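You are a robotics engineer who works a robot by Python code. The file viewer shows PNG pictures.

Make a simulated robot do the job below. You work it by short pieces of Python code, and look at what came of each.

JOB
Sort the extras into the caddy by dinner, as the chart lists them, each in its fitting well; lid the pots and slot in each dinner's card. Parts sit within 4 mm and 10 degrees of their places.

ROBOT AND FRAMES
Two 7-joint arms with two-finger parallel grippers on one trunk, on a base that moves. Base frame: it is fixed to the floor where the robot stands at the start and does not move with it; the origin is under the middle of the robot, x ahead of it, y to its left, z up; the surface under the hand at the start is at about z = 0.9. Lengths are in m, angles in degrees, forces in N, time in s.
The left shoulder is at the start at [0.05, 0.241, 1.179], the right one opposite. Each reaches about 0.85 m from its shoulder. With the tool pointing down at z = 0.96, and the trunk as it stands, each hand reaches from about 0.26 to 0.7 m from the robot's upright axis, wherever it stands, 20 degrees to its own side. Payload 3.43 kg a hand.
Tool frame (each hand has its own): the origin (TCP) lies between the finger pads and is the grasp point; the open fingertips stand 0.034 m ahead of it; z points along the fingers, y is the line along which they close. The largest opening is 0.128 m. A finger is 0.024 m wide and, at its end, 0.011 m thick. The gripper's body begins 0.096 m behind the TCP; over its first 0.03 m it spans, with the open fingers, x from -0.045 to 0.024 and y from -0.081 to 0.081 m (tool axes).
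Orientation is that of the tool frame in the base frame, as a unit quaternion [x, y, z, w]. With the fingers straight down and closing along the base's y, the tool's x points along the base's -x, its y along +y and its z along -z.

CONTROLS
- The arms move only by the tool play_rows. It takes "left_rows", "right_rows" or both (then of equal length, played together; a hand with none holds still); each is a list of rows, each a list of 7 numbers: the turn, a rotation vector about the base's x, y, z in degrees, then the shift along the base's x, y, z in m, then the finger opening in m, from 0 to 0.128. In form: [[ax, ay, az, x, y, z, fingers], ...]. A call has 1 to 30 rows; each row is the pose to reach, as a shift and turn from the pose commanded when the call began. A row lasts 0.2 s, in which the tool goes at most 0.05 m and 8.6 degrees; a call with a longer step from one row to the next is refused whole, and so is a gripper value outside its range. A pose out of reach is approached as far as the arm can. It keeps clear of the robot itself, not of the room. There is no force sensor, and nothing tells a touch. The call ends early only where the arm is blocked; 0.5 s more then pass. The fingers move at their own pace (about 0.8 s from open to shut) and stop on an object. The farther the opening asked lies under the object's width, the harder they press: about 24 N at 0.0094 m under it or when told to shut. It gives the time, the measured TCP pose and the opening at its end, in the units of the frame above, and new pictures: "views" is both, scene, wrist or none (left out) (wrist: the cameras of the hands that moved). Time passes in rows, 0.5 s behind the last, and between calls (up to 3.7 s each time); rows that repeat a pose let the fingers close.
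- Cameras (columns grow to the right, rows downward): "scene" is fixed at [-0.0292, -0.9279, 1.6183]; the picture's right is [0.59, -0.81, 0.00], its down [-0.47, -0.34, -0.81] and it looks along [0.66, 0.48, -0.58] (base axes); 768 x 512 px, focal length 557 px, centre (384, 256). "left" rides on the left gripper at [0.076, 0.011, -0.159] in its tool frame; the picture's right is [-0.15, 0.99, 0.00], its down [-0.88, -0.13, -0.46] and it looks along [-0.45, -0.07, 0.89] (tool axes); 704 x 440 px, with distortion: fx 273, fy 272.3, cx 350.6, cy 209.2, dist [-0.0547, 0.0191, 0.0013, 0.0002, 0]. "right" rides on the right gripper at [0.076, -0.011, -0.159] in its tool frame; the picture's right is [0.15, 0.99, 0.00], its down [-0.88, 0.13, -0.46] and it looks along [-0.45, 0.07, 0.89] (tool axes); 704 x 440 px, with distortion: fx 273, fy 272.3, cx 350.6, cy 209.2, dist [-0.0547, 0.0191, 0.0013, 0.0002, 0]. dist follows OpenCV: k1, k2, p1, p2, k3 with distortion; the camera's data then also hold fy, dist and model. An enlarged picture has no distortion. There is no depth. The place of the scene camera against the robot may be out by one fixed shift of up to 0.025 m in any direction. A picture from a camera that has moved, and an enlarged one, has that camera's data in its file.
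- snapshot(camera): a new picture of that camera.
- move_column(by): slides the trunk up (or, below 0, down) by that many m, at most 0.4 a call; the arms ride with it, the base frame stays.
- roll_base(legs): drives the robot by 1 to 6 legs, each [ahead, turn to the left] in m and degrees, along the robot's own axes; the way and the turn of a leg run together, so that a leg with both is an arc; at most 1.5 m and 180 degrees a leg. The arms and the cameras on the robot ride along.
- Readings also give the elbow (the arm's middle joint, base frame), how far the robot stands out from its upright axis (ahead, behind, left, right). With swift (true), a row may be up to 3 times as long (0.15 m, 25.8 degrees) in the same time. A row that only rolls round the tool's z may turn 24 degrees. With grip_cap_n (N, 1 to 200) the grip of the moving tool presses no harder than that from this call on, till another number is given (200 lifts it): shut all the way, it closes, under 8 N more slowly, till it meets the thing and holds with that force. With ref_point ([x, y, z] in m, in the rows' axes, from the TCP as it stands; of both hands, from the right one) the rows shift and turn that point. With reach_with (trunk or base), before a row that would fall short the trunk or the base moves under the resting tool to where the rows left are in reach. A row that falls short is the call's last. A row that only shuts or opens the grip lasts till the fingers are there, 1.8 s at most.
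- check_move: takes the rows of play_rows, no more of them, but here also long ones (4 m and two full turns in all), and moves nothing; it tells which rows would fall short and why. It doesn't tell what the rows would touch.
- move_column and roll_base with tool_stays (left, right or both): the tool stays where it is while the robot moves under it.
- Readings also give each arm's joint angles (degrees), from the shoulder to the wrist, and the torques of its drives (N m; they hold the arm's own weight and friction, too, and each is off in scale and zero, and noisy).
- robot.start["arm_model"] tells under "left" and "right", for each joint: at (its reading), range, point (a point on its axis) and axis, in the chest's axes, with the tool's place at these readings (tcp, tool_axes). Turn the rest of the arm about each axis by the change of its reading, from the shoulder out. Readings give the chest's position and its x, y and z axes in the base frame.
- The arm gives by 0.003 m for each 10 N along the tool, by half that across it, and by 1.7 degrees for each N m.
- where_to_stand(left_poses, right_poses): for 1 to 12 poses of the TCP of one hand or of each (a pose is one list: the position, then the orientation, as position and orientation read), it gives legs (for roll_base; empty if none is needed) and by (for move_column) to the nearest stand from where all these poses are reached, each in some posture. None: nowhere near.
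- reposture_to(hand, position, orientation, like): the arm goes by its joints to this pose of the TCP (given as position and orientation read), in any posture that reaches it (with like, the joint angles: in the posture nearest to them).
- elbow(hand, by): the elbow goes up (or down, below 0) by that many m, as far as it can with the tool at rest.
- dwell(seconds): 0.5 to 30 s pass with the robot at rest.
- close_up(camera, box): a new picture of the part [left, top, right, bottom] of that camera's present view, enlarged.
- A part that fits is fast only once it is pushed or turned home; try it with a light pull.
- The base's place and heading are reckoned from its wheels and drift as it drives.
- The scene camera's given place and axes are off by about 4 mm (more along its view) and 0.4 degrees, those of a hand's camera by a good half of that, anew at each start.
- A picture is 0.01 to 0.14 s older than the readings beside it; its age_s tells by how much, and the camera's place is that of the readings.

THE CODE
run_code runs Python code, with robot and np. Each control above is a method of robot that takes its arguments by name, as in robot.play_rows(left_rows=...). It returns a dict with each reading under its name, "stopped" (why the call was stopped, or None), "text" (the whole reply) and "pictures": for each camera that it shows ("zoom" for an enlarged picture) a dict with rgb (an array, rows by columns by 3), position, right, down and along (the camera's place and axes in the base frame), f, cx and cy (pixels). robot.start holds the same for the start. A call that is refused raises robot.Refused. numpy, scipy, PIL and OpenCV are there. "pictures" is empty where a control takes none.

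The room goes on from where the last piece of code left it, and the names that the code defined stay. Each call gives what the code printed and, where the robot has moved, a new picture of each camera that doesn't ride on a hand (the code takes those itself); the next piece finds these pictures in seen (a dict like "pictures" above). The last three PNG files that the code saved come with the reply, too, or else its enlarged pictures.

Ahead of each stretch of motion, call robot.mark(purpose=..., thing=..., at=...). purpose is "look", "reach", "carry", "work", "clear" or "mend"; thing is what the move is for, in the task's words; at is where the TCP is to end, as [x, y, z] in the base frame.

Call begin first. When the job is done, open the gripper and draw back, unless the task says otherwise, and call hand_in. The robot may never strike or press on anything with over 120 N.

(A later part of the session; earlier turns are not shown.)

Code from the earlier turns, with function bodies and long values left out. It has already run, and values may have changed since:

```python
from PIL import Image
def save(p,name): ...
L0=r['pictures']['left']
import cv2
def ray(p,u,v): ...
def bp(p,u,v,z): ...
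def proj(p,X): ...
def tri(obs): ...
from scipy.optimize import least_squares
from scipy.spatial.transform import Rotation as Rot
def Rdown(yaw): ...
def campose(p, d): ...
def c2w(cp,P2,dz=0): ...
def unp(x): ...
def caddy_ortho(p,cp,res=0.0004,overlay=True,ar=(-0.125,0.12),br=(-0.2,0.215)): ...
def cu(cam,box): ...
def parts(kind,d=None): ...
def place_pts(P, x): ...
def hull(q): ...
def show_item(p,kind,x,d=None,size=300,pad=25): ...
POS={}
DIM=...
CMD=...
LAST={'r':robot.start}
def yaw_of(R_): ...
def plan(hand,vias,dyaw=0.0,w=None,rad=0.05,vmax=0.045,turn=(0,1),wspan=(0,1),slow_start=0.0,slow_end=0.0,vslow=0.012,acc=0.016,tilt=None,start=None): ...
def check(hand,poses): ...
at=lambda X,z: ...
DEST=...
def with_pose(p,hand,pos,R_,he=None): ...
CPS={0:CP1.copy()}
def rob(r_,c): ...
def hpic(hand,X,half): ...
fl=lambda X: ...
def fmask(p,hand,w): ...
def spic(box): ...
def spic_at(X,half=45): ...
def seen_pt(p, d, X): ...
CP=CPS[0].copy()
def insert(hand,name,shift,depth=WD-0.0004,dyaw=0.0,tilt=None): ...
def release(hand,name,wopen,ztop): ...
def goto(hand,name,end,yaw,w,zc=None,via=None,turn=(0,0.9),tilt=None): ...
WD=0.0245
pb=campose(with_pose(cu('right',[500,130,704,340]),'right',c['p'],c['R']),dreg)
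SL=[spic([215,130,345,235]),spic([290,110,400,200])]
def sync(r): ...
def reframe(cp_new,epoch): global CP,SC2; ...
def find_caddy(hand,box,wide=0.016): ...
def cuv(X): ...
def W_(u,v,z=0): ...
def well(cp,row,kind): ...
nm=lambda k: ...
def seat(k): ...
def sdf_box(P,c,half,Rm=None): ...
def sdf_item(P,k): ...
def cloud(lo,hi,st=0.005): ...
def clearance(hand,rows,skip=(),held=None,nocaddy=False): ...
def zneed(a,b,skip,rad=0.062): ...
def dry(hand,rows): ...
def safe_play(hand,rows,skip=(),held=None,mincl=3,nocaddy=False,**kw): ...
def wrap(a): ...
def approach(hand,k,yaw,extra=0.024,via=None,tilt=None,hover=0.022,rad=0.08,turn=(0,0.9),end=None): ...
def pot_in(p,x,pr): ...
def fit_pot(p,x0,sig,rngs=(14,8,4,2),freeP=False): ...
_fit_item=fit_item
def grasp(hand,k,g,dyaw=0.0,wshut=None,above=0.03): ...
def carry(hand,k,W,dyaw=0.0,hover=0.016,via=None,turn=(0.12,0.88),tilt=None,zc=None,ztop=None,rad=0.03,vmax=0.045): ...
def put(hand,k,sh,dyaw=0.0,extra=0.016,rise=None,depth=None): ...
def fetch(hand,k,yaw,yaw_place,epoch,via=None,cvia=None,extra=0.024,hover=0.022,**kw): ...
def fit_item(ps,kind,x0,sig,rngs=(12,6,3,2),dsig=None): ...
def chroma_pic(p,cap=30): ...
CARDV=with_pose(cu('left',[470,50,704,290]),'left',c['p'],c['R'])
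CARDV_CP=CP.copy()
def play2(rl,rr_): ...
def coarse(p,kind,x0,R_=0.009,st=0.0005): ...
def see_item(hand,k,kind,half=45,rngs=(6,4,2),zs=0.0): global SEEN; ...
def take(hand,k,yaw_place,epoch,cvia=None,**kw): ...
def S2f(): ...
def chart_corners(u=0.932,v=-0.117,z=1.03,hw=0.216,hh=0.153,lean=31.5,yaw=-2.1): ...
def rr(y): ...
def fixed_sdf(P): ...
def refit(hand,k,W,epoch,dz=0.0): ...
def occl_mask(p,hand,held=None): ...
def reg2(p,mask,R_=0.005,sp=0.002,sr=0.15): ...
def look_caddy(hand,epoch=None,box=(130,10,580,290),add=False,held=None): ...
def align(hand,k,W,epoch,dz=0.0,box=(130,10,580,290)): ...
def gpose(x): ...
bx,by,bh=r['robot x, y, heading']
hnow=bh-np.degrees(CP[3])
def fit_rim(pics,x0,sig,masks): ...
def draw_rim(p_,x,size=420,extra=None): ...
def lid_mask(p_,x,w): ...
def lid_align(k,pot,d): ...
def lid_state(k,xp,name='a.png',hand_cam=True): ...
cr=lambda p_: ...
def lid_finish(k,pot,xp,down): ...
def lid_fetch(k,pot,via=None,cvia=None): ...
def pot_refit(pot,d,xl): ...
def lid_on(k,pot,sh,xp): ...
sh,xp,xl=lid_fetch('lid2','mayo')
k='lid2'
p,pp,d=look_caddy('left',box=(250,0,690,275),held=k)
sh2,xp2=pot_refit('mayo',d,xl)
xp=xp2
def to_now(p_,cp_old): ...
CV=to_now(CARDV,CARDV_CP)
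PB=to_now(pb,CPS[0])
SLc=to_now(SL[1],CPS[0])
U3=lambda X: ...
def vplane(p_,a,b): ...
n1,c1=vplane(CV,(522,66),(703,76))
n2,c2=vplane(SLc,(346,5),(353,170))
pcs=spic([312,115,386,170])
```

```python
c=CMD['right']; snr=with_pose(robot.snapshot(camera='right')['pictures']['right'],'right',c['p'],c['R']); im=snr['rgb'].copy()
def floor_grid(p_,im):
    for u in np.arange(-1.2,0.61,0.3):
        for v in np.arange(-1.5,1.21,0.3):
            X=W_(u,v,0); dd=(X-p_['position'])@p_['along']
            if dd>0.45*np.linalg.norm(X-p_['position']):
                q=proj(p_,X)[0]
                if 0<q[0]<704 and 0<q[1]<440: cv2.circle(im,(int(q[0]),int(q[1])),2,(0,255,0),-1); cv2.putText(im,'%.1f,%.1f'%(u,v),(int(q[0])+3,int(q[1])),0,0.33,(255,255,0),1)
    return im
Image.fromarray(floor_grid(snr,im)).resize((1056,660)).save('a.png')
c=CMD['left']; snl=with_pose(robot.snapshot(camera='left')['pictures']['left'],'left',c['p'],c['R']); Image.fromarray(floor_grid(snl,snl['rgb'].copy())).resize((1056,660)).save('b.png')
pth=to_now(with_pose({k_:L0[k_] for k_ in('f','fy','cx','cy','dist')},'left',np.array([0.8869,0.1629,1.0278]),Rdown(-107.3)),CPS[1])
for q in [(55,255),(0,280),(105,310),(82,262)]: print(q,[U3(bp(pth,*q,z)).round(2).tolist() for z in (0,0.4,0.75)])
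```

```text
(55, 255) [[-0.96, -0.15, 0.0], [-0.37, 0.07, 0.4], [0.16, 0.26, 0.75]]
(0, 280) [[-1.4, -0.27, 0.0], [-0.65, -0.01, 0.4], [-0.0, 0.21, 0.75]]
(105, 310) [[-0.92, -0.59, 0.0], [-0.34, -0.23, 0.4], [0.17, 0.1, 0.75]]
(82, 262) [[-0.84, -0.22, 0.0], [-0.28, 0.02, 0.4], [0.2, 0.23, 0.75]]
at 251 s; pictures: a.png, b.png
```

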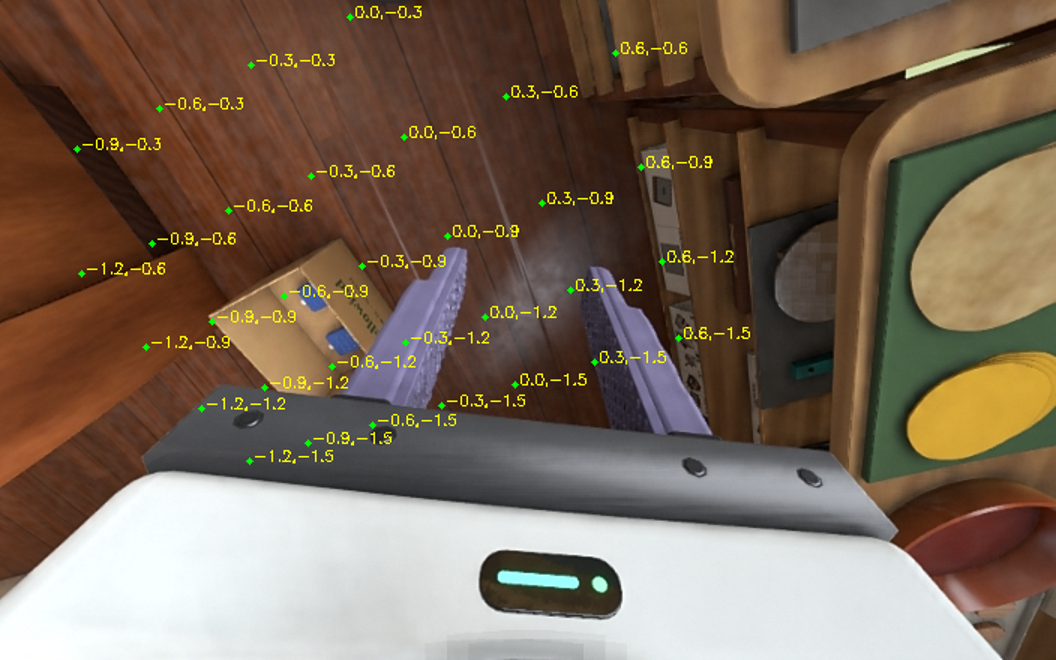

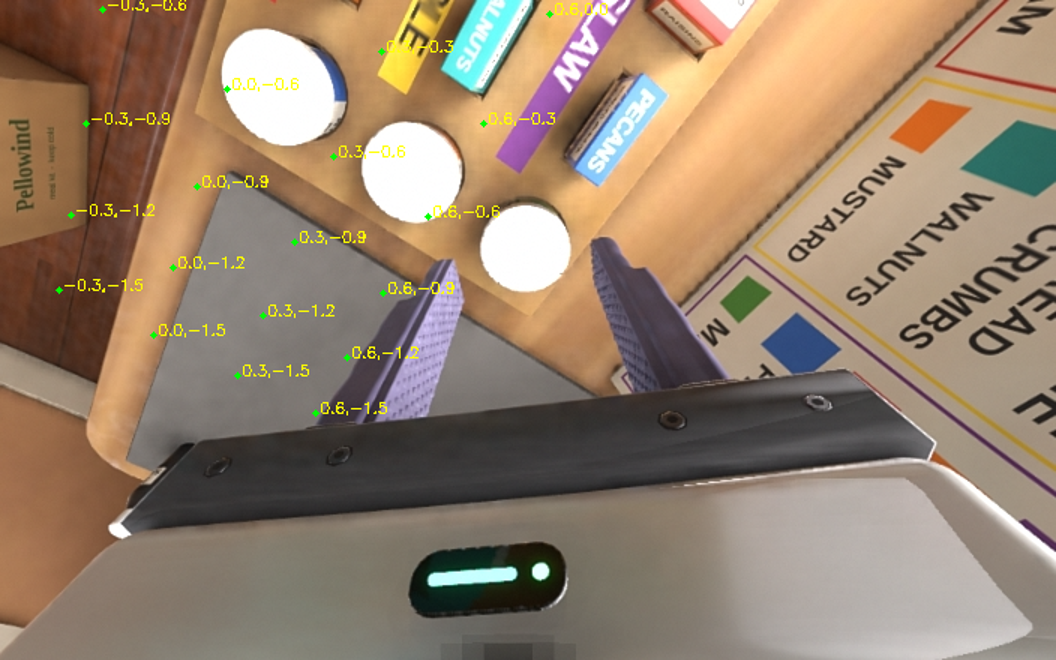

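```python
DIM['card']=[0.050,0.080,0.003]
for k,v in (('c_cass',0.361),('c_slaw',0.271),('c_ench',0.180)): POS[k]=np.r_[W_(0.9845-0.003*(0.361-v)/0.18,v,0.910),CP[3]+np.pi/2-np.radians(1)]
c=CMD['left']; pre=np.array([bx,by,0])+Rot.from_euler('z',bh,degrees=True).apply([0.42,0.30,1.07])
robot.mark(purpose='reach',thing='enchiladas card',at=fl(at(POS['c_ench'],1.045)))
dyw=wrap((-91+42)+bh-yaw_of(c['R']))
safe_play('left',plan('left',[c['p']+(pre-c['p'])*[0.25,0.25,0.8],pre],dyw,w=0.03,rad=0.06))
r=robot.roll_base(legs=[[0.0,float(-90.5-hnow)],[-0.252,0.0],[0.0,48.0]]); print(r['text']); sync(r)
save(robot.snapshot(camera='left')['pictures']['left'],'a.png')
```

```text
clearance [(24, 'pecans'), (33, 'lid2'), (35, 'lid1')]
left rows 9 t=252.8 stopped=None cmd=[ 0.686  -0.2337  1.07  ] yaw=-90.6  read-cmd mm=[-1.2  2.4 -0.1] deg=[-0.49  0.   -0.21] w=0.0304 q=[95, 62, -79, 110, 97, -103, -1] elbow=[0.66 0.06 1.23]
clock: 259.8
left_position: [0.7192, -0.1381, 1.0698]
left_orientation: [0.807, 0.591, -0.002, 0.001]
left_width: 0.0304
left_joint angles: [94.8, 62.4, -79.4, 109.7, 97.3, -103.0, -0.8]
left_joint torques: [11.89, -1.52, 6.76, -0.4, 0.15, -0.05, -0.22]
left_elbow: [0.7845, 0.1461, 1.2325]
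right_position: [-0.0158, -0.4927, 1.0555]
right_orientation: [0.97, 0.242, 0.002, 0.002]
right_width: 0.0598
right_joint angles: [120.3, 94.2, -104.7, 105.6, -87.8, 105.2, -74.4]
right_joint torques: [6.13, -5.71, 6.0, 0.9, -0.08, -0.12, 0.05]
right_elbow: [-0.2023, -0.2678, 1.212]
trunk travel left (down, up): [-0.388, 0.013]
robot x, y, heading: [0.2454, 0.063, -58.8]
stands out: [0.484, 0.28, 0.572, 0.605]
chest position: [0.2432, 0.0614, 1.2162]
chest axes: [[0.5225, -0.8526, 0.0001], [0.8526, 0.5225, 0.0002], [-0.0002, 0.0, 1.0]]
at 260 s; pictures: scene, a.png
```

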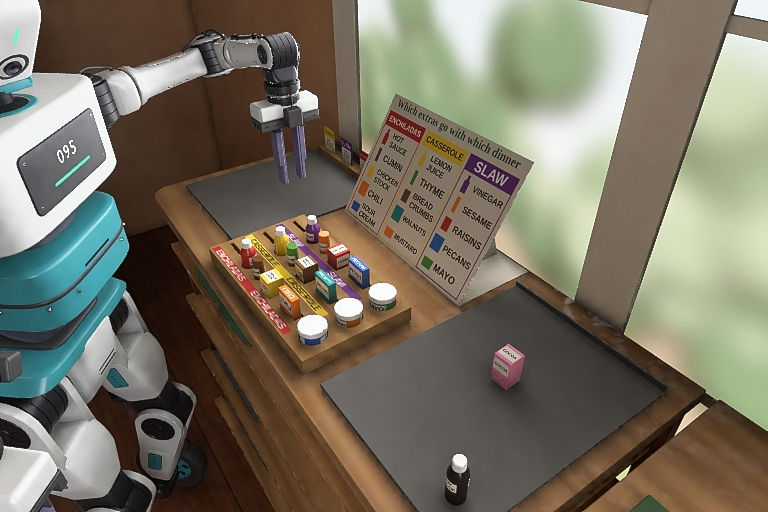

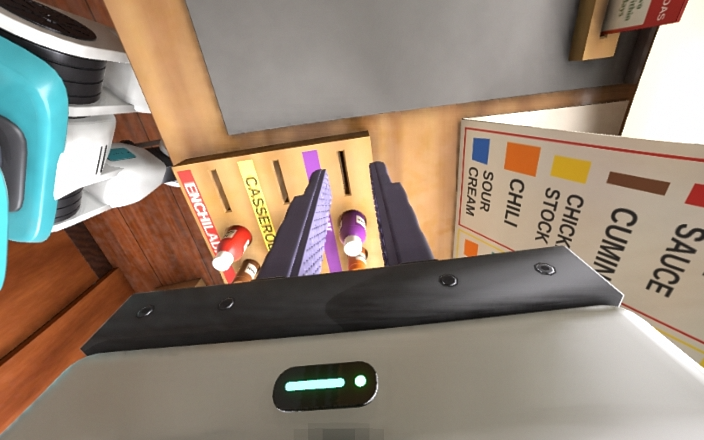

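```python
c=CMD['left']; bx,by,bh=r['robot x, y, heading']
pc=with_pose(cu('left',[165,125,420,285]),'left',c['p'],c['R']); save(pc,'b.png')
pp,d,st_=reg2(pc,fmask(pc,'left',0.03),R_=0.015,sp=0.01,sr=0.6); print((d[:3]*1000).round(1),np.degrees(d[3:]).round(2),st_)
Pq=np.array([[-0.1,0.2],[0.08,0.2],[-0.1,0.1],[0.08,0.1]]); Wq=np.array([seen_pt(pc,d,X) for X in c2w(CP,Pq)])
s=least_squares(lambda y:(c2w(np.r_[y[:2],CP[2],y[2]],Pq)-Wq)[:,:2].ravel(),CP[[0,1,3]],x_scale=1e-3); reframe(np.r_[s.x[:2],CP[2],s.x[2]],4)
p,pp,d=look_caddy('left',box=(165,125,420,285)); Image.fromarray(caddy_ortho(pp,CP,0.0003,br=(0.02,0.215))).save('a.png')
hnow=bh-np.degrees(CP[3]); print('base',cuv([bx,by]),hnow); YP=np.degrees(CP[3])-90
pe=with_pose(cu('left',[560,0,704,90]),'left',c['p'],c['R']); im=pe['rgb'].copy()
for P in parts('card'): cv2.polylines(im,[np.round(hull(proj(pe,place_pts(P,POS['c_ench'])))[0]*16).astype(np.int32)],True,(0,255,0),1,cv2.LINE_AA,4)
Image.fromarray(im).save('c.png')
for k in ('c_ench','c_slaw','c_cass'):
    W=well(CP,*DEST[k]); print(k,end=': '); check('left',[(at(POS[k],1.045),YP),(at(POS[k],0.995),YP),(at(POS[k],1.05),YP),(at(W,1.05),YP),(at(W,0.995),YP)])
```

```text
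[ 1.9 -2.  -1.5] [-0.12  0.14  0.03] (np.int64(136), 152, np.int64(132), 134, 15.0)
reframe mm [-1.3  2.7  0. ] deg -0.03
caddy view: cam corr mm [ 0.2  0.2 -0.9] deg [-0.04  0.03 -0.02] [115.0, 127.0, 125.0, 126.0, 15.0]
base [0.21410155 0.13433704] -41.39173655409427
c_ench: every row is in reach
c_slaw: every row is in reach
c_cass: every row is in reach
at 260 s; pictures: scene, b.png, a.png, c.png
```

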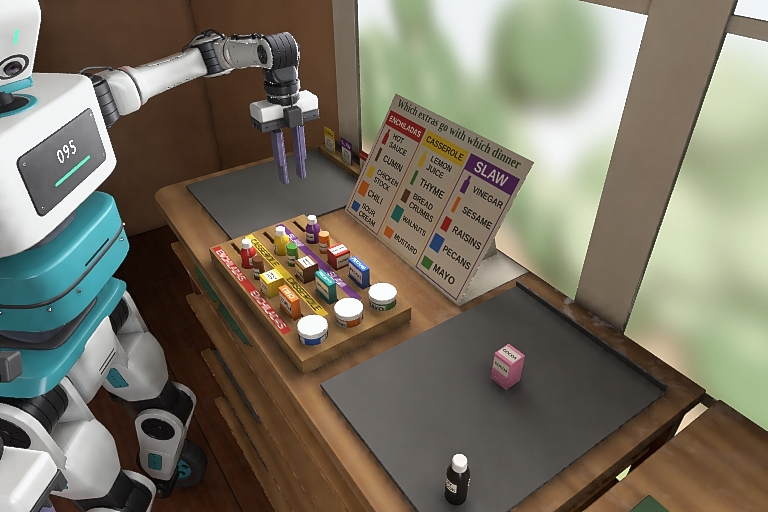

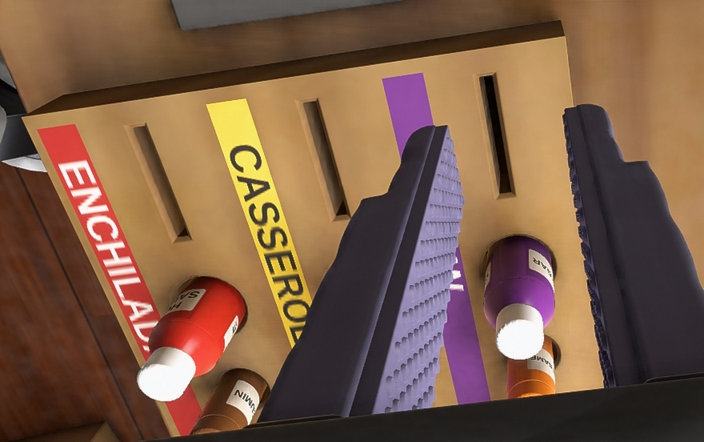

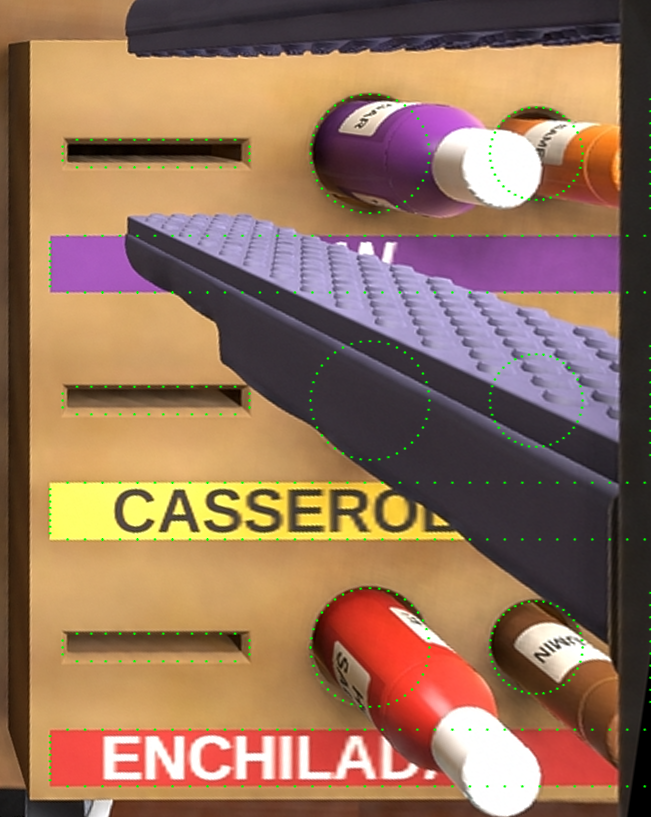

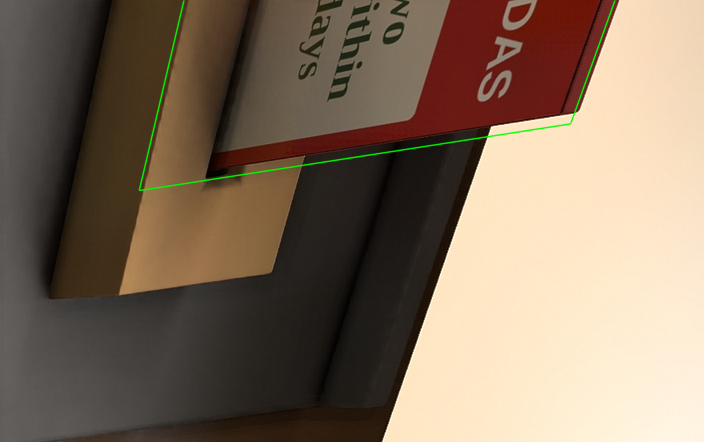

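```python
ZR=0.9266
def see_card(k):
    x0=POS[k].copy(); p=hpic('left',at(x0,0.975),50); p['mask']=fmask(p,'left',LAST['r']['left_width']); keep=list(DIM['card']); DIM['card'][1]=0.990-ZR
    xv=np.r_[x0[:2],ZR,x0[3]]; xc=coarse(p,'card',xv,0.007)
    x,_,st_=_fit_item([p],'card',np.r_[xc,0,0],[0.003,0.003,0.001,0.03,0.03,0.03],(8,5,3,2)); im=show_item(p,'card',x,size=600); top=place_pts(np.array([[0,0,0.05]]),x)[0]; DIM['card']=keep
    print(k,'slot-level',U3(x[:3]),'grip-level',U3(top),'diff mm',((top-x0[:3])[:2]*1000).round(1),'yaw vs caddy %.1f'%(np.degrees(x[3]-CP[3])-90),'tilt',np.degrees(x[4:]).round(1),st_)
    Image.fromarray(np.hstack([im,cv2.resize(p['rgb'],(955,600))])).save('b.png'); return x,top,st_
k='c_ench'; POS[k][:2]+=(W_(0.9815,0.1825)-W_(0.9815,0.18))[:2]
approach('left',k,YP-1,extra=0.027,hover=0.02,via=[W_(0.86,0.17,1.058)],rad=0.15)
x,top,st_=see_card(k)
```

```text
clearance [(22, 'c_ench'), (27, 'window'), (49, 'chart')]
left rows 9 t=262.1 stopped=None cmd=[ 0.992  -0.1206  1.044 ] yaw=-108.4  read-cmd mm=[-0.9  0.5 -0.6] deg=[-0.13  0.19  0.02] w=0.0304 q=[93, 52, -80, 42, 82, -99, -60] elbow=[0.78 0.09 1.24]
c_ench slot-level [0.9803 0.1795 0.9264] grip-level [0.9816 0.1798 0.9764] diff mm [-0.7 -2.6] yaw vs caddy -1.4 tilt [0.2 1.5] (109, 144)
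at 262 s; pictures: scene, b.png
```

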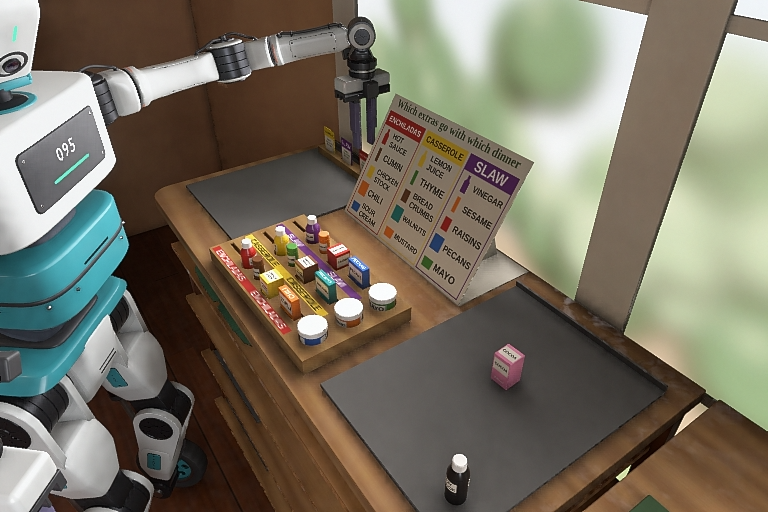

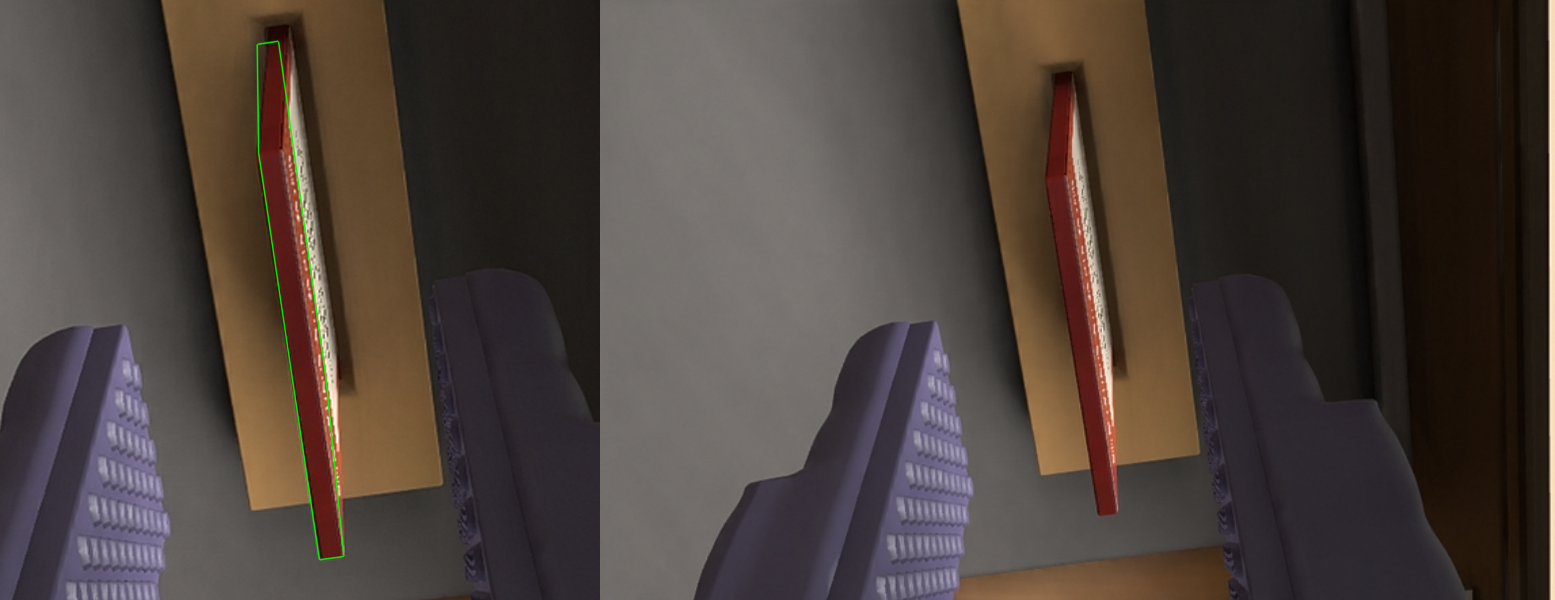

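```python
def card_take(k,top,x):
    POS[k]=np.r_[top[:2],0.910,x[3]]; c=CMD['left']
    grasp('left',k,at(top,0.998),wrap(np.degrees(x[3])-180-yaw_of(c['R'])),wshut=0.0)
    W=well(CP,*DEST[k]); carry('left',k,W,wrap(YP-yaw_of(c['R'])),hover=0.018,zc=CP[2]+0.034,rad=0.03,turn=(0.3,0.8)); return W
W=card_take(k,W_(0.9818,0.180),x)
c=CMD['left']; p,pp,d=look_caddy('left',box=(130,40,580,290),held=k)
ph=hpic('left',POS[k][:3]+[0,0,0.035],60); pn=spic_at(POS[k][:3]+[0,0,0.025],43)
Image.fromarray(np.hstack([show_item(ph,'card',POS[k],size=700),show_item(pn,'card',POS[k],size=700)])).save('a.png')
```

```text
clearance [(27, 'window'), (49, 'chart'), (55, 'c_slaw')] own [(13, 'c_ench')]
left rows 5 t=264.0 stopped=None cmd=[ 0.9916 -0.1231  0.998 ] yaw=-108.8  read-cmd mm=[ 0.4 -1.5 -0.4] deg=[-0.23  0.12 -0.2 ] w=0.0017 q=[87, 52, -79, 43, 83, -94, -60] elbow=[0.78 0.09 1.21]
  clearance [(18, 'caddy'), (24, 'hot'), (27, 'window')]
left rows 14 t=267.2 stopped=None cmd=[ 0.5574 -0.1182  1.0403] yaw=-107.4  read-cmd mm=[-1.9  1.4 -0.5] deg=[-0.39  0.14  0.16] w=0.0017 q=[93, 50, -79, 133, 100, -98, 35] elbow=[0.78 0.08 1.23]
caddy view: cam corr mm [-1.8  0.4 -1.2] deg [-0.03  0.06  0.13] [131.0, 131.0, 281.0, 281.0, 14.8]
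at 267 s; pictures: scene, a.png
```

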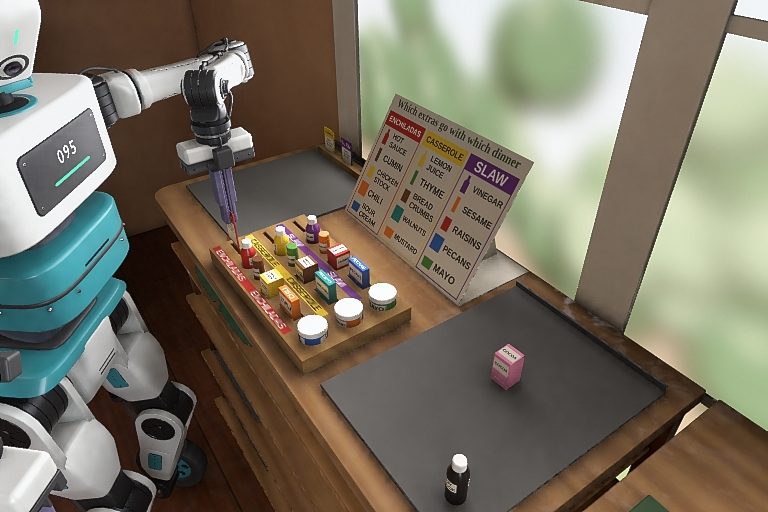

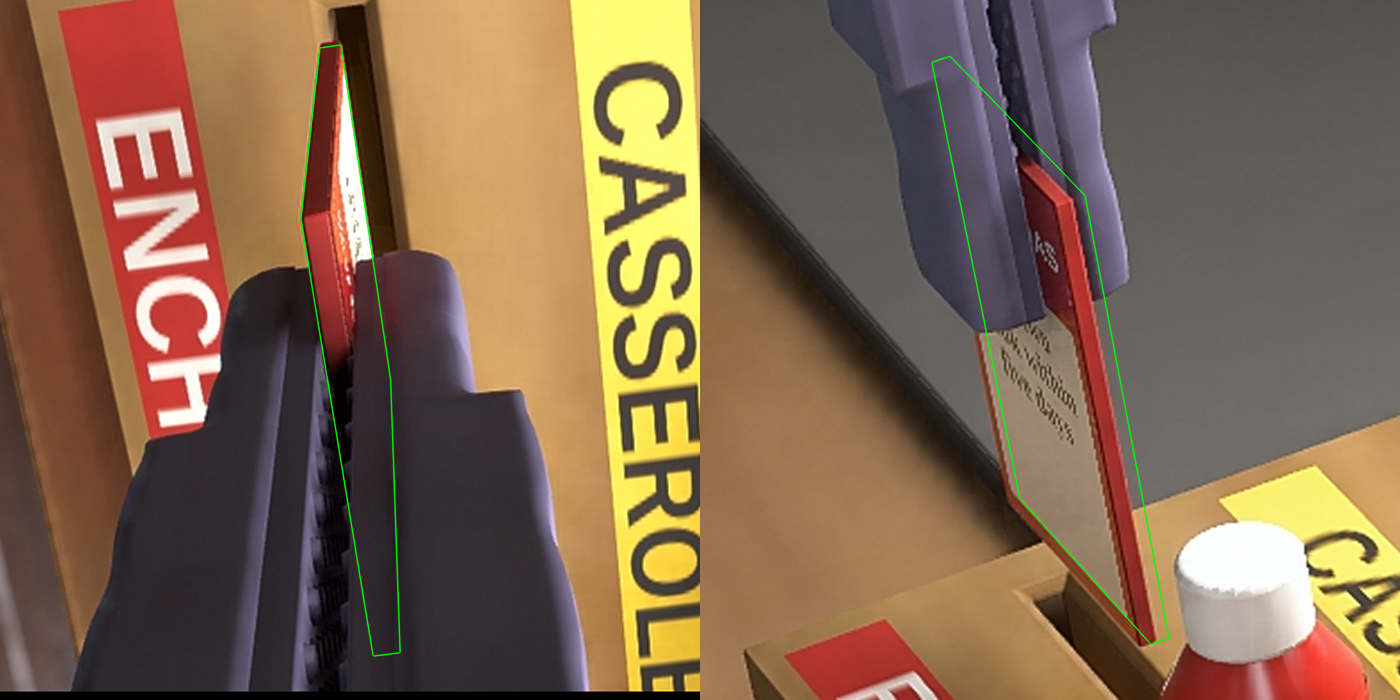

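```python
def card_align(k):
    c=CMD['left']; W=well(CP,*DEST[k]); w=LAST['r']['left_width']; p,pp,d=look_caddy('left',box=(130,40,580,290),held=k)
    ph0=hpic('left',POS[k][:3]+[0,0,0.035],60); ph=campose(ph0,d); ph['mask']=fmask(ph0,'left',w)
    x0=np.r_[Rot.from_rotvec(d[3:]).apply(POS[k][:3]-ph0['position'])+ph0['position']+d[:3],POS[k][3]+d[5],0,0]
    pn=spic_at(POS[k][:3]+[0,0,0.025],43); keep=c['p'].copy(); c['p']=keep+(x0[:3]-POS[k][:3]); pn['mask']=fmask(pn,'left',w); c['p']=keep
    xh,_,s0=_fit_item([ph],'card',x0,[0.001,0.001,0.0003,0,0,0],(5,3,2))
    x,dd,s1=_fit_item([ph,pn],'card',xh,[0.001,0.001,0.001,0.005,0.005,0.005],(5,3,2),dsig=[0.0002,0.0005,0.0002])
    print('hand only',((W-xh[:3])*1000).round(1),s0,'both',((W-x[:3])*1000).round(1),s1,dd.round(4),'yaw %.1f'%(90-np.degrees(x[3]-CP[3])),'tilt',np.degrees(x[4:]).round(1),'dev',(d[:3]*1000).round(1))
    Image.fromarray(np.hstack([show_item(ph,'card',x,dd,size=600),show_item(pn,'card',x,dd,size=600)])).save('a.png'); return W-x[:3],W-xh[:3],d
sh,shh,d=card_align(k)
```

```text
caddy view: cam corr mm [-1.8  0.4 -1.2] deg [-0.02  0.06  0.14] [129.0, 129.0, 279.0, 281.0, 14.8]
hand only [  1.8  -0.2 -16.9] (57, 58) both [  1.6  -0.9 -17.3] (118, 135) [0.0499 0.0801 0.0029] yaw 0.3 tilt [ 0.2 -0.2] dev [-1.8  0.4 -1.2]
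at 267 s; pictures: a.png
```

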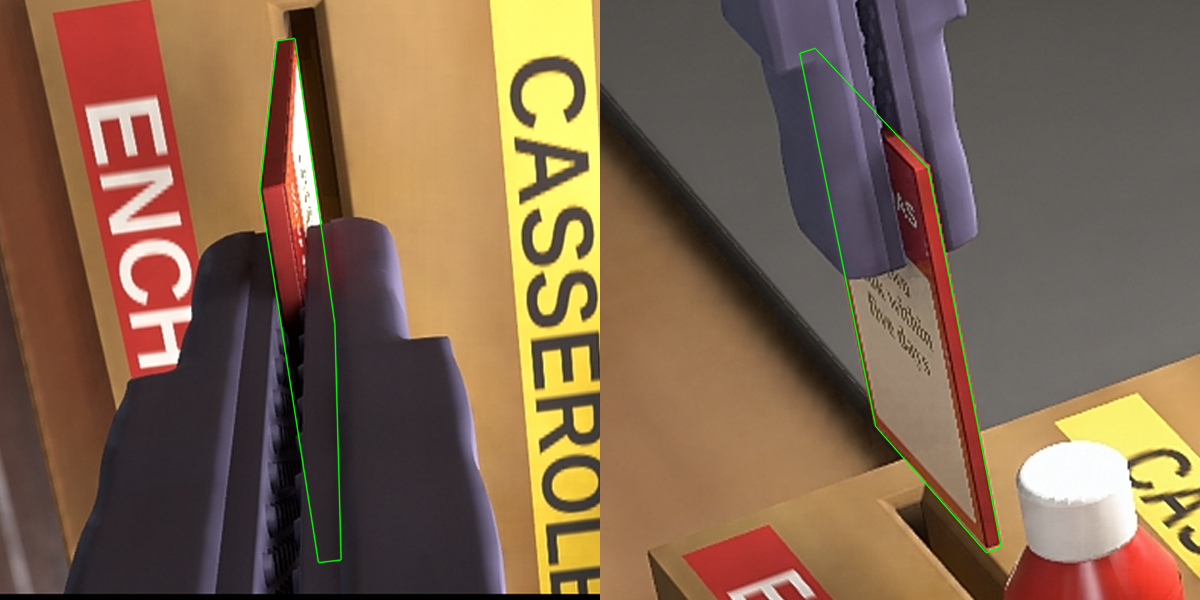

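```python
put('left',k,np.array([0.0011,-0.0005,-0.0172]),dyaw=0.2,extra=0.018)
pn=spic_at(POS[k][:3]+[0,0,0.045],43); Image.fromarray(show_item(pn,'card',POS[k],size=600)).save('a.png')
k='c_slaw'; POS[k][:2]=W_(0.9836,0.270)[:2]
approach('left',k,YP-1.4,extra=0.027,hover=0.02)
x,top,st_=see_card(k)
```

```text
left rows 5 t=268.7 stopped=None cmd=[ 0.5585 -0.1187  0.9989] yaw=-107.2  read-cmd mm=[0.2 1.2 0.8] deg=[-0.3   0.21 -0.2 ] w=0.0017 q=[89, 51, -84, 134, 93, -94, 34] elbow=[0.78 0.09 1.22]
left rows 4 t=270.4 stopped=None cmd=[ 0.5585 -0.1187  1.0378] yaw=-107.2  read-cmd mm=[ 0.7  0.6 -0.1] deg=[-0.3   0.21 -0.2 ] w=0.0207 q=[93, 51, -80, 133, 100, -97, 34] elbow=[0.78 0.08 1.23]
  clearance [(14, 'c_ench'), (20, 'c_slaw'), (28, 'window')]
left rows 14 t=273.7 stopped=None cmd=[ 1.0202 -0.0378  1.044 ] yaw=-108.8  read-cmd mm=[ 0.6  0.7 -1.6] deg=[-0.39  0.15 -0.25] w=0.0300 q=[96, 62, -84, 44, 84, -99, -68] elbow=[0.79 0.14 1.23]
c_slaw slot-level [0.9827 0.2709 0.9259] grip-level [0.9825 0.2689 0.9759] diff mm [-1.4 -0.7] yaw vs caddy -1.0 tilt [ 2.2 -0.9] (137, 168)
at 274 s; pictures: scene, p.png, a.png, b.png
```

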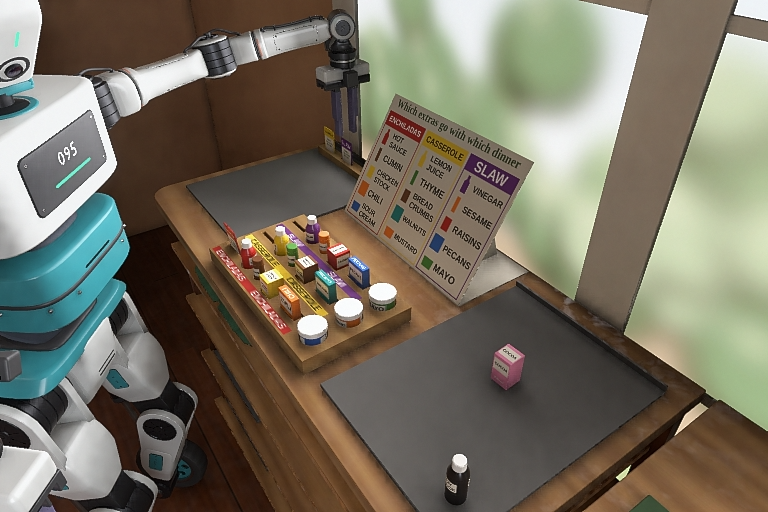

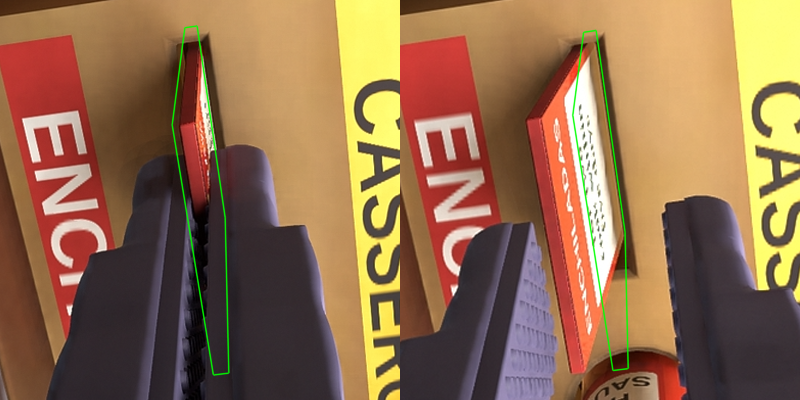

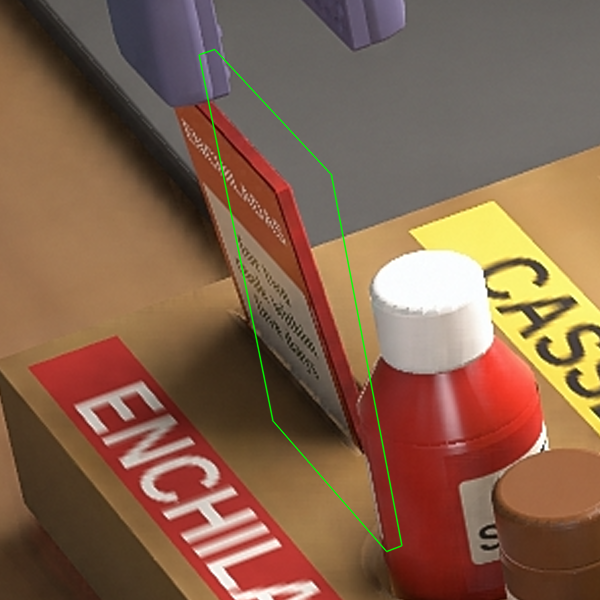

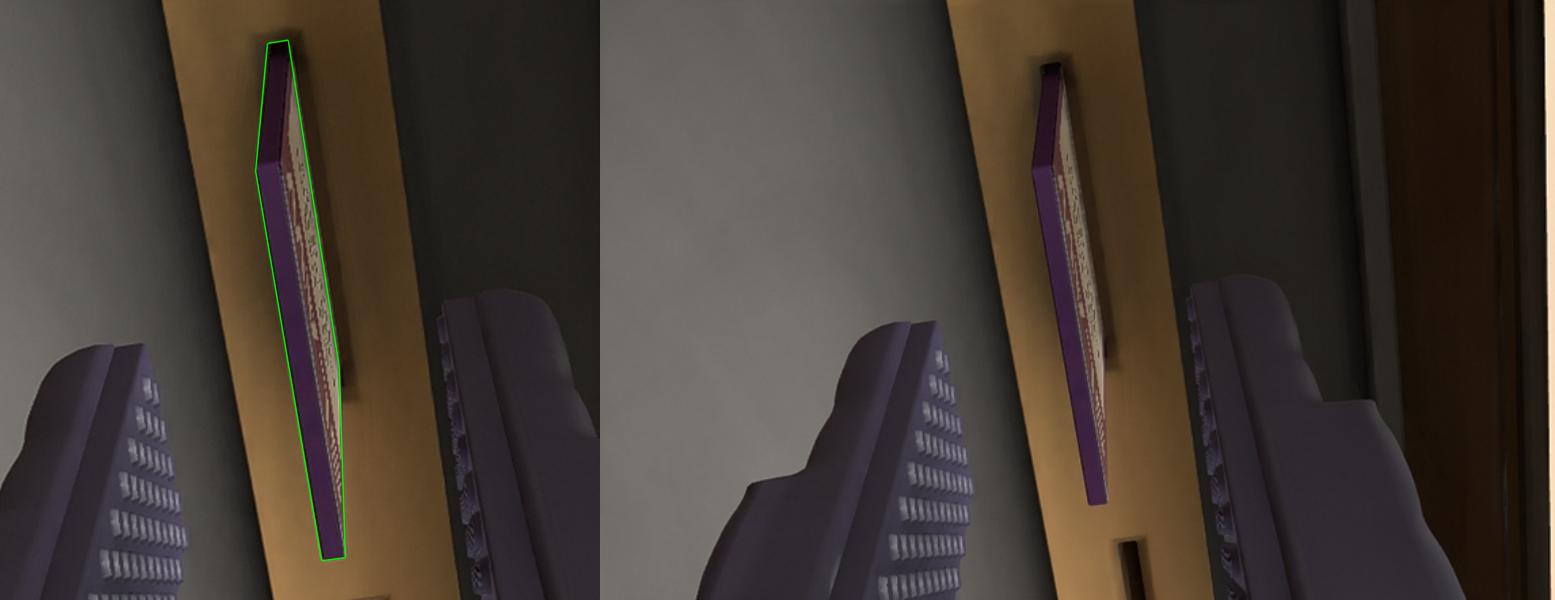

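```python
W=card_take(k,W_(0.9826,0.2688),np.r_[x[:3],CP[3]+np.radians(88.8)])
sh,shh,d=card_align(k)
def card_pose(kk,d,name='c.png'):
    Wk=well(CP,*DEST[kk]); ph0=hpic('left',Wk+[0,0,0.035],55); ph=campose(ph0,d); pn=spic_at(Wk+[0,0,0.03],43)
    for p_,pm in ((ph,ph0),(pn,pn)):
        m=fmask(pm,'left',LAST['r']['left_width']).astype(np.uint8)
        for j in ('hot','lemon','vinegar'):
            if p_ is pn:
                for P in parts('bottle'):
                    Wp=place_pts(P*[1.12,1.12,1.02],POS[j]); Wp[:,2]=np.maximum(Wp[:,2],CP[2]); cv2.fillConvexPoly(m,np.round(hull(proj(p_,Wp))[0]).astype(np.int32),1)
        p_['mask']=m>0
    keep=list(DIM['card']); DIM['card'][1]=0.080-WD; out=[]; ev=np.array([-np.sin(CP[3]),np.cos(CP[3])]); eu=np.array([np.cos(CP[3]),np.sin(CP[3])])
    for tl in np.radians([-8,-7,-6,-5,-3,-1,0,1,3,5,6,7,8]):
        x0=np.r_[Wk[:2]+eu*tl*0.012,Wk[2],CP[3]+np.pi/2,ev*tl]
        xx,_,s1=_fit_item([ph,pn],'card',x0,[0.001,0.001,0.001,0.01,0.02,0.02],(4,2)); out.append((s1[0],xx,s1))
    _,xx,s1=max(out,key=lambda o:o[0]); Image.fromarray(np.hstack([show_item(ph,'card',xx,size=600),show_item(pn,'card',xx,size=600)])).save(name); DIM['card']=keep
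    o=lambda z: (lambda q: np.array([q[:2]@eu,q[:2]@ev,q[2]])*1000)(place_pts(np.array([[0,0,z-WD]]),xx)[0]-(Wk+[0,0,z-WD]))
    print(kk,'lean deg %.1f side %.1f yaw %.1f'%(np.degrees(xx[4:]@ev),np.degrees(xx[4:]@eu),np.degrees(xx[3]-CP[3])-90),'foot off',o(0).round(1),'centre off',o(0.04).round(1),'top off',o(0.08).round(1),s1); return xx
xe=card_pose('c_ench',d)
```

```text
clearance [(28, 'window'), (44, 'postL'), (56, 'c_cass')] own [(13, 'c_slaw')]
left rows 5 t=275.6 stopped=None cmd=[ 1.0189 -0.0386  0.998 ] yaw=-108.6  read-cmd mm=[-0.7  0.  -0.2] deg=[-0.41 -0.01  0.22] w=0.0020 q=[89, 64, -83, 48, 86, -94, -66] elbow=[0.78 0.15 1.21]
  clearance [(18, 'caddy'), (24, 'vinegar'), (29, 'window')]
left rows 12 t=278.5 stopped=None cmd=[ 0.6988 -0.1625  1.0403] yaw=-107.4  read-cmd mm=[-1.   1.8  0.4] deg=[-0.48  0.07  0.16] w=0.0020 q=[90, 58, -79, 110, 93, -100, 4] elbow=[0.79 0.12 1.22]
caddy view: cam corr mm [-0.8  0.7 -0.6] deg [0.   0.03 0.05] [73.0, 73.0, 148.0, 149.0, 15.0]
hand only [  0.5  -1.6 -17.4] (58, 58) both [  0.1  -2.6 -18.6] (119, 127) [0.0497 0.0804 0.0028] yaw 0.2 tilt [ 0.1 -0.1] dev [-0.8  0.7 -0.6]
c_ench lean deg -5.1 side 0.1 yaw 0.1 foot off [ 1.  -0.3 -2. ] centre off [-2.6 -0.3 -2.1] top off [-6.1 -0.4 -2.3] (195, 223)
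at 278 s; pictures: scene, a.png, c.png
```

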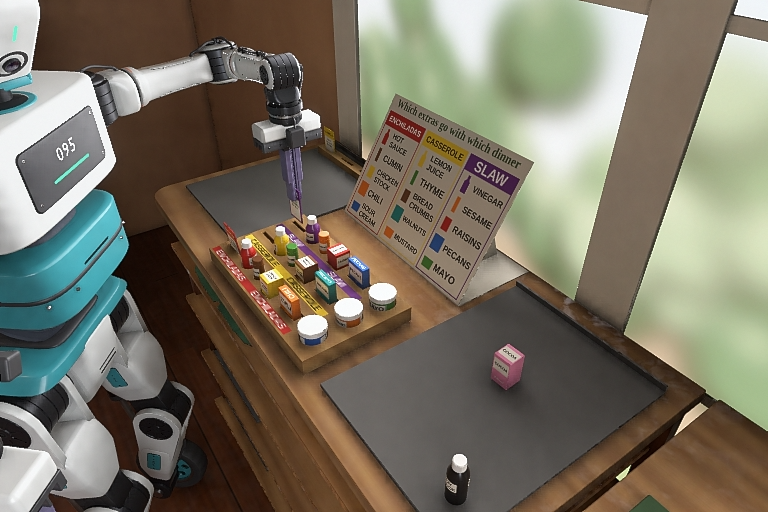

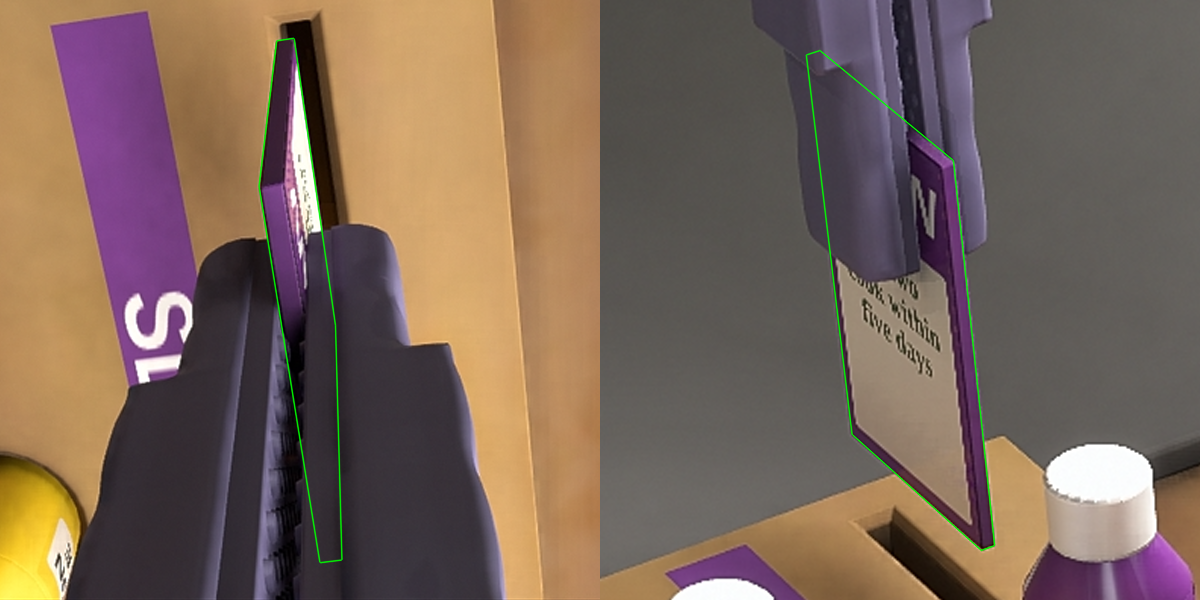

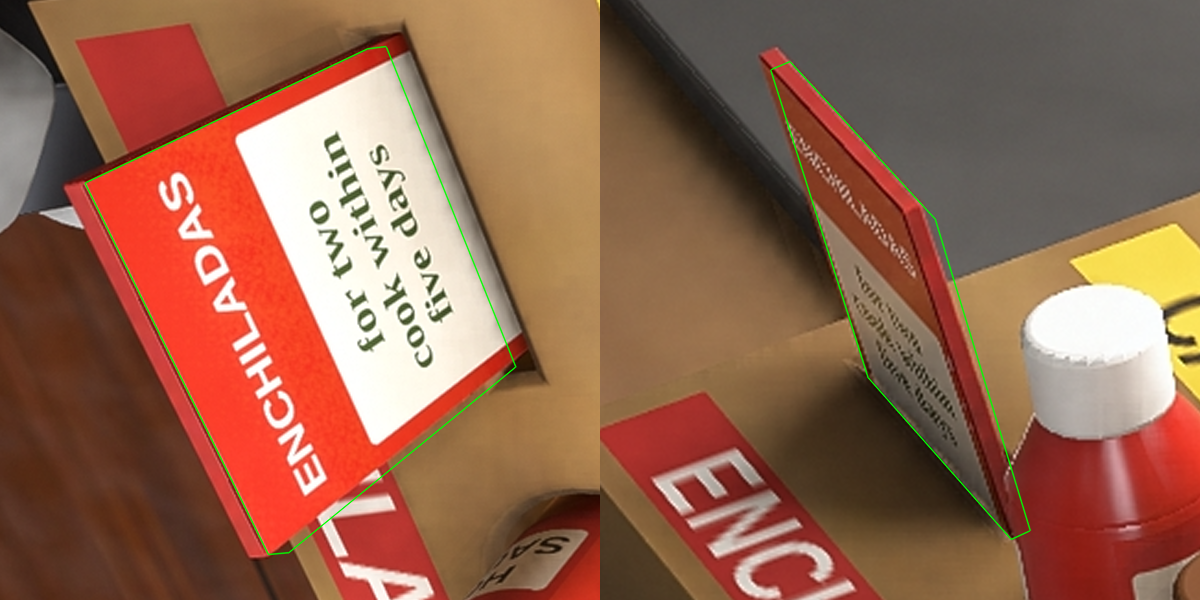

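```python
def panel_to_px(p_,kind,x,dd,size,q,pad=25):
    prs=[place_pts(P,x) for P in parts(kind,dd)]; qq=proj(p_,np.vstack(prs)); cc=(qq.min(0)+qq.max(0))/2; w=(qq.max(0)-qq.min(0)).max()+2*pad; s_=size/w
    return (np.array(q,float)-size/2)/s_+cc
Wk=well(CP,*DEST['c_ench']); ph=campose(hpic('left',Wk+[0,0,0.035],55),d); pn=spic_at(Wk+[0,0,0.03],43); dd=[0.05,0.08-WD,0.003]
T_=[]
for a,b in [((65,186),(160,55)),((84,179),(177,47)),((251,558),(303,211)),((268,553),(320,203))]:
    X,e=tri([(ph,*panel_to_px(ph,'card',xe,dd,600,a)),(pn,*panel_to_px(pn,'card',xe,dd,600,b))]); T_.append(X); print(((U3(X)-U3(Wk))*1000).round(1),e)
top_=U3(np.mean(T_,0))-U3(Wk); print('top centre rel. slot mouth mm',(top_*1000).round(1))
lean=np.arctan2(-top_[0]-0.0012,top_[2]+0.002); print('lean %.1f'%np.degrees(lean),'centre off %.1f'%((top_[0]+0.04*np.sin(lean))*1000),'foot off %.1f'%((top_[0]+0.08*np.sin(lean))*1000))
```

```text
[-8.3 25.2 55.4] [0.0002, 0.0002]
[-5.6 25.7 55.5] [0.0001, 0.0001]
[ -8.3 -24.4  55.4] [0.0002, 0.0002]
[ -5.6 -24.   55.5] [0.0001, 0.0001]
top centre rel. slot mouth mm [-7.   0.6 55.4]
lean 5.8 centre off -3.0 foot off 1.0
at 278 s; pictures: 508_zoom.png, 509_zoom.png
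```

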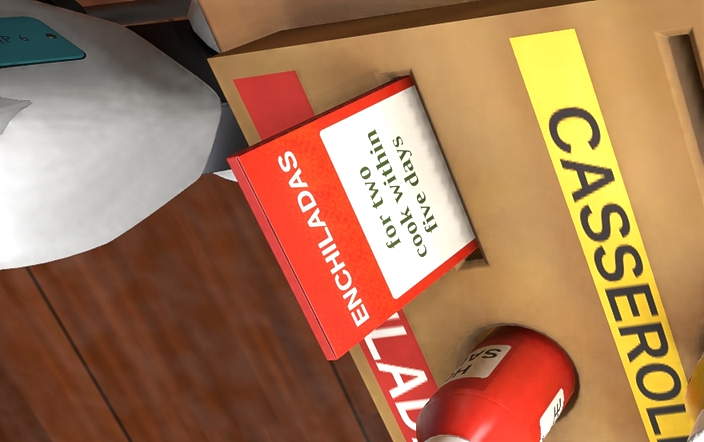

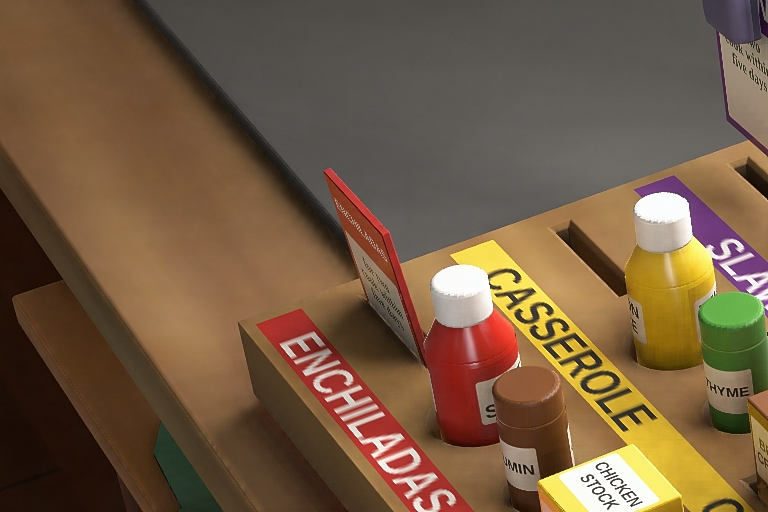

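```python
put('left',k,np.array([0.0,-0.0019,-0.0182]),dyaw=0.15,extra=0.018)
pn=spic_at(POS[k][:3]+[0,0,0.045],43); Image.fromarray(show_item(pn,'card',POS[k],size=600)).save('a.png')
k='c_cass'; POS[k][:2]=W_(0.9843,0.359)[:2]
approach('left',k,YP-1.2,extra=0.027,hover=0.02)
x,top,st_=see_card(k)
```

```text
left rows 5 t=279.7 stopped=None cmd=[ 0.6988 -0.1644  0.9979] yaw=-107.3  read-cmd mm=[-1.1  0.2  1.2] deg=[-0.48  0.07  0.01] w=0.0020 q=[85, 58, -81, 110, 89, -95, 3] elbow=[0.78 0.12 1.2 ]
left rows 4 t=281.4 stopped=None cmd=[ 0.6988 -0.1644  1.0378] yaw=-107.3  read-cmd mm=[-1.3  0.1 -0.5] deg=[-0.57  0.    0.01] w=0.0211 q=[88, 57, -78, 110, 92, -100, 4] elbow=[0.78 0.12 1.22]
  clearance [(14, 'c_slaw'), (14, 'postL'), (19, 'c_cass')]
left rows 12 t=285.4 stopped=None cmd=[1.0475 0.0469 1.044 ] yaw=-108.6  read-cmd mm=[-1.  -0.4 -0.6] deg=[-0.27  0.37 -0.1 ] w=0.0302 q=[91, 68, -75, 41, 79, -101, -78] elbow=[0.78 0.18 1.23]
c_cass slot-level [0.9855 0.3634 0.9255] grip-level [0.985  0.3601 0.9754] diff mm [1.1 0.8] yaw vs caddy -1.2 tilt [ 3.4 -1.6] (156, 164)
at 285 s; pictures: scene, p.png, a.png, b.png
```

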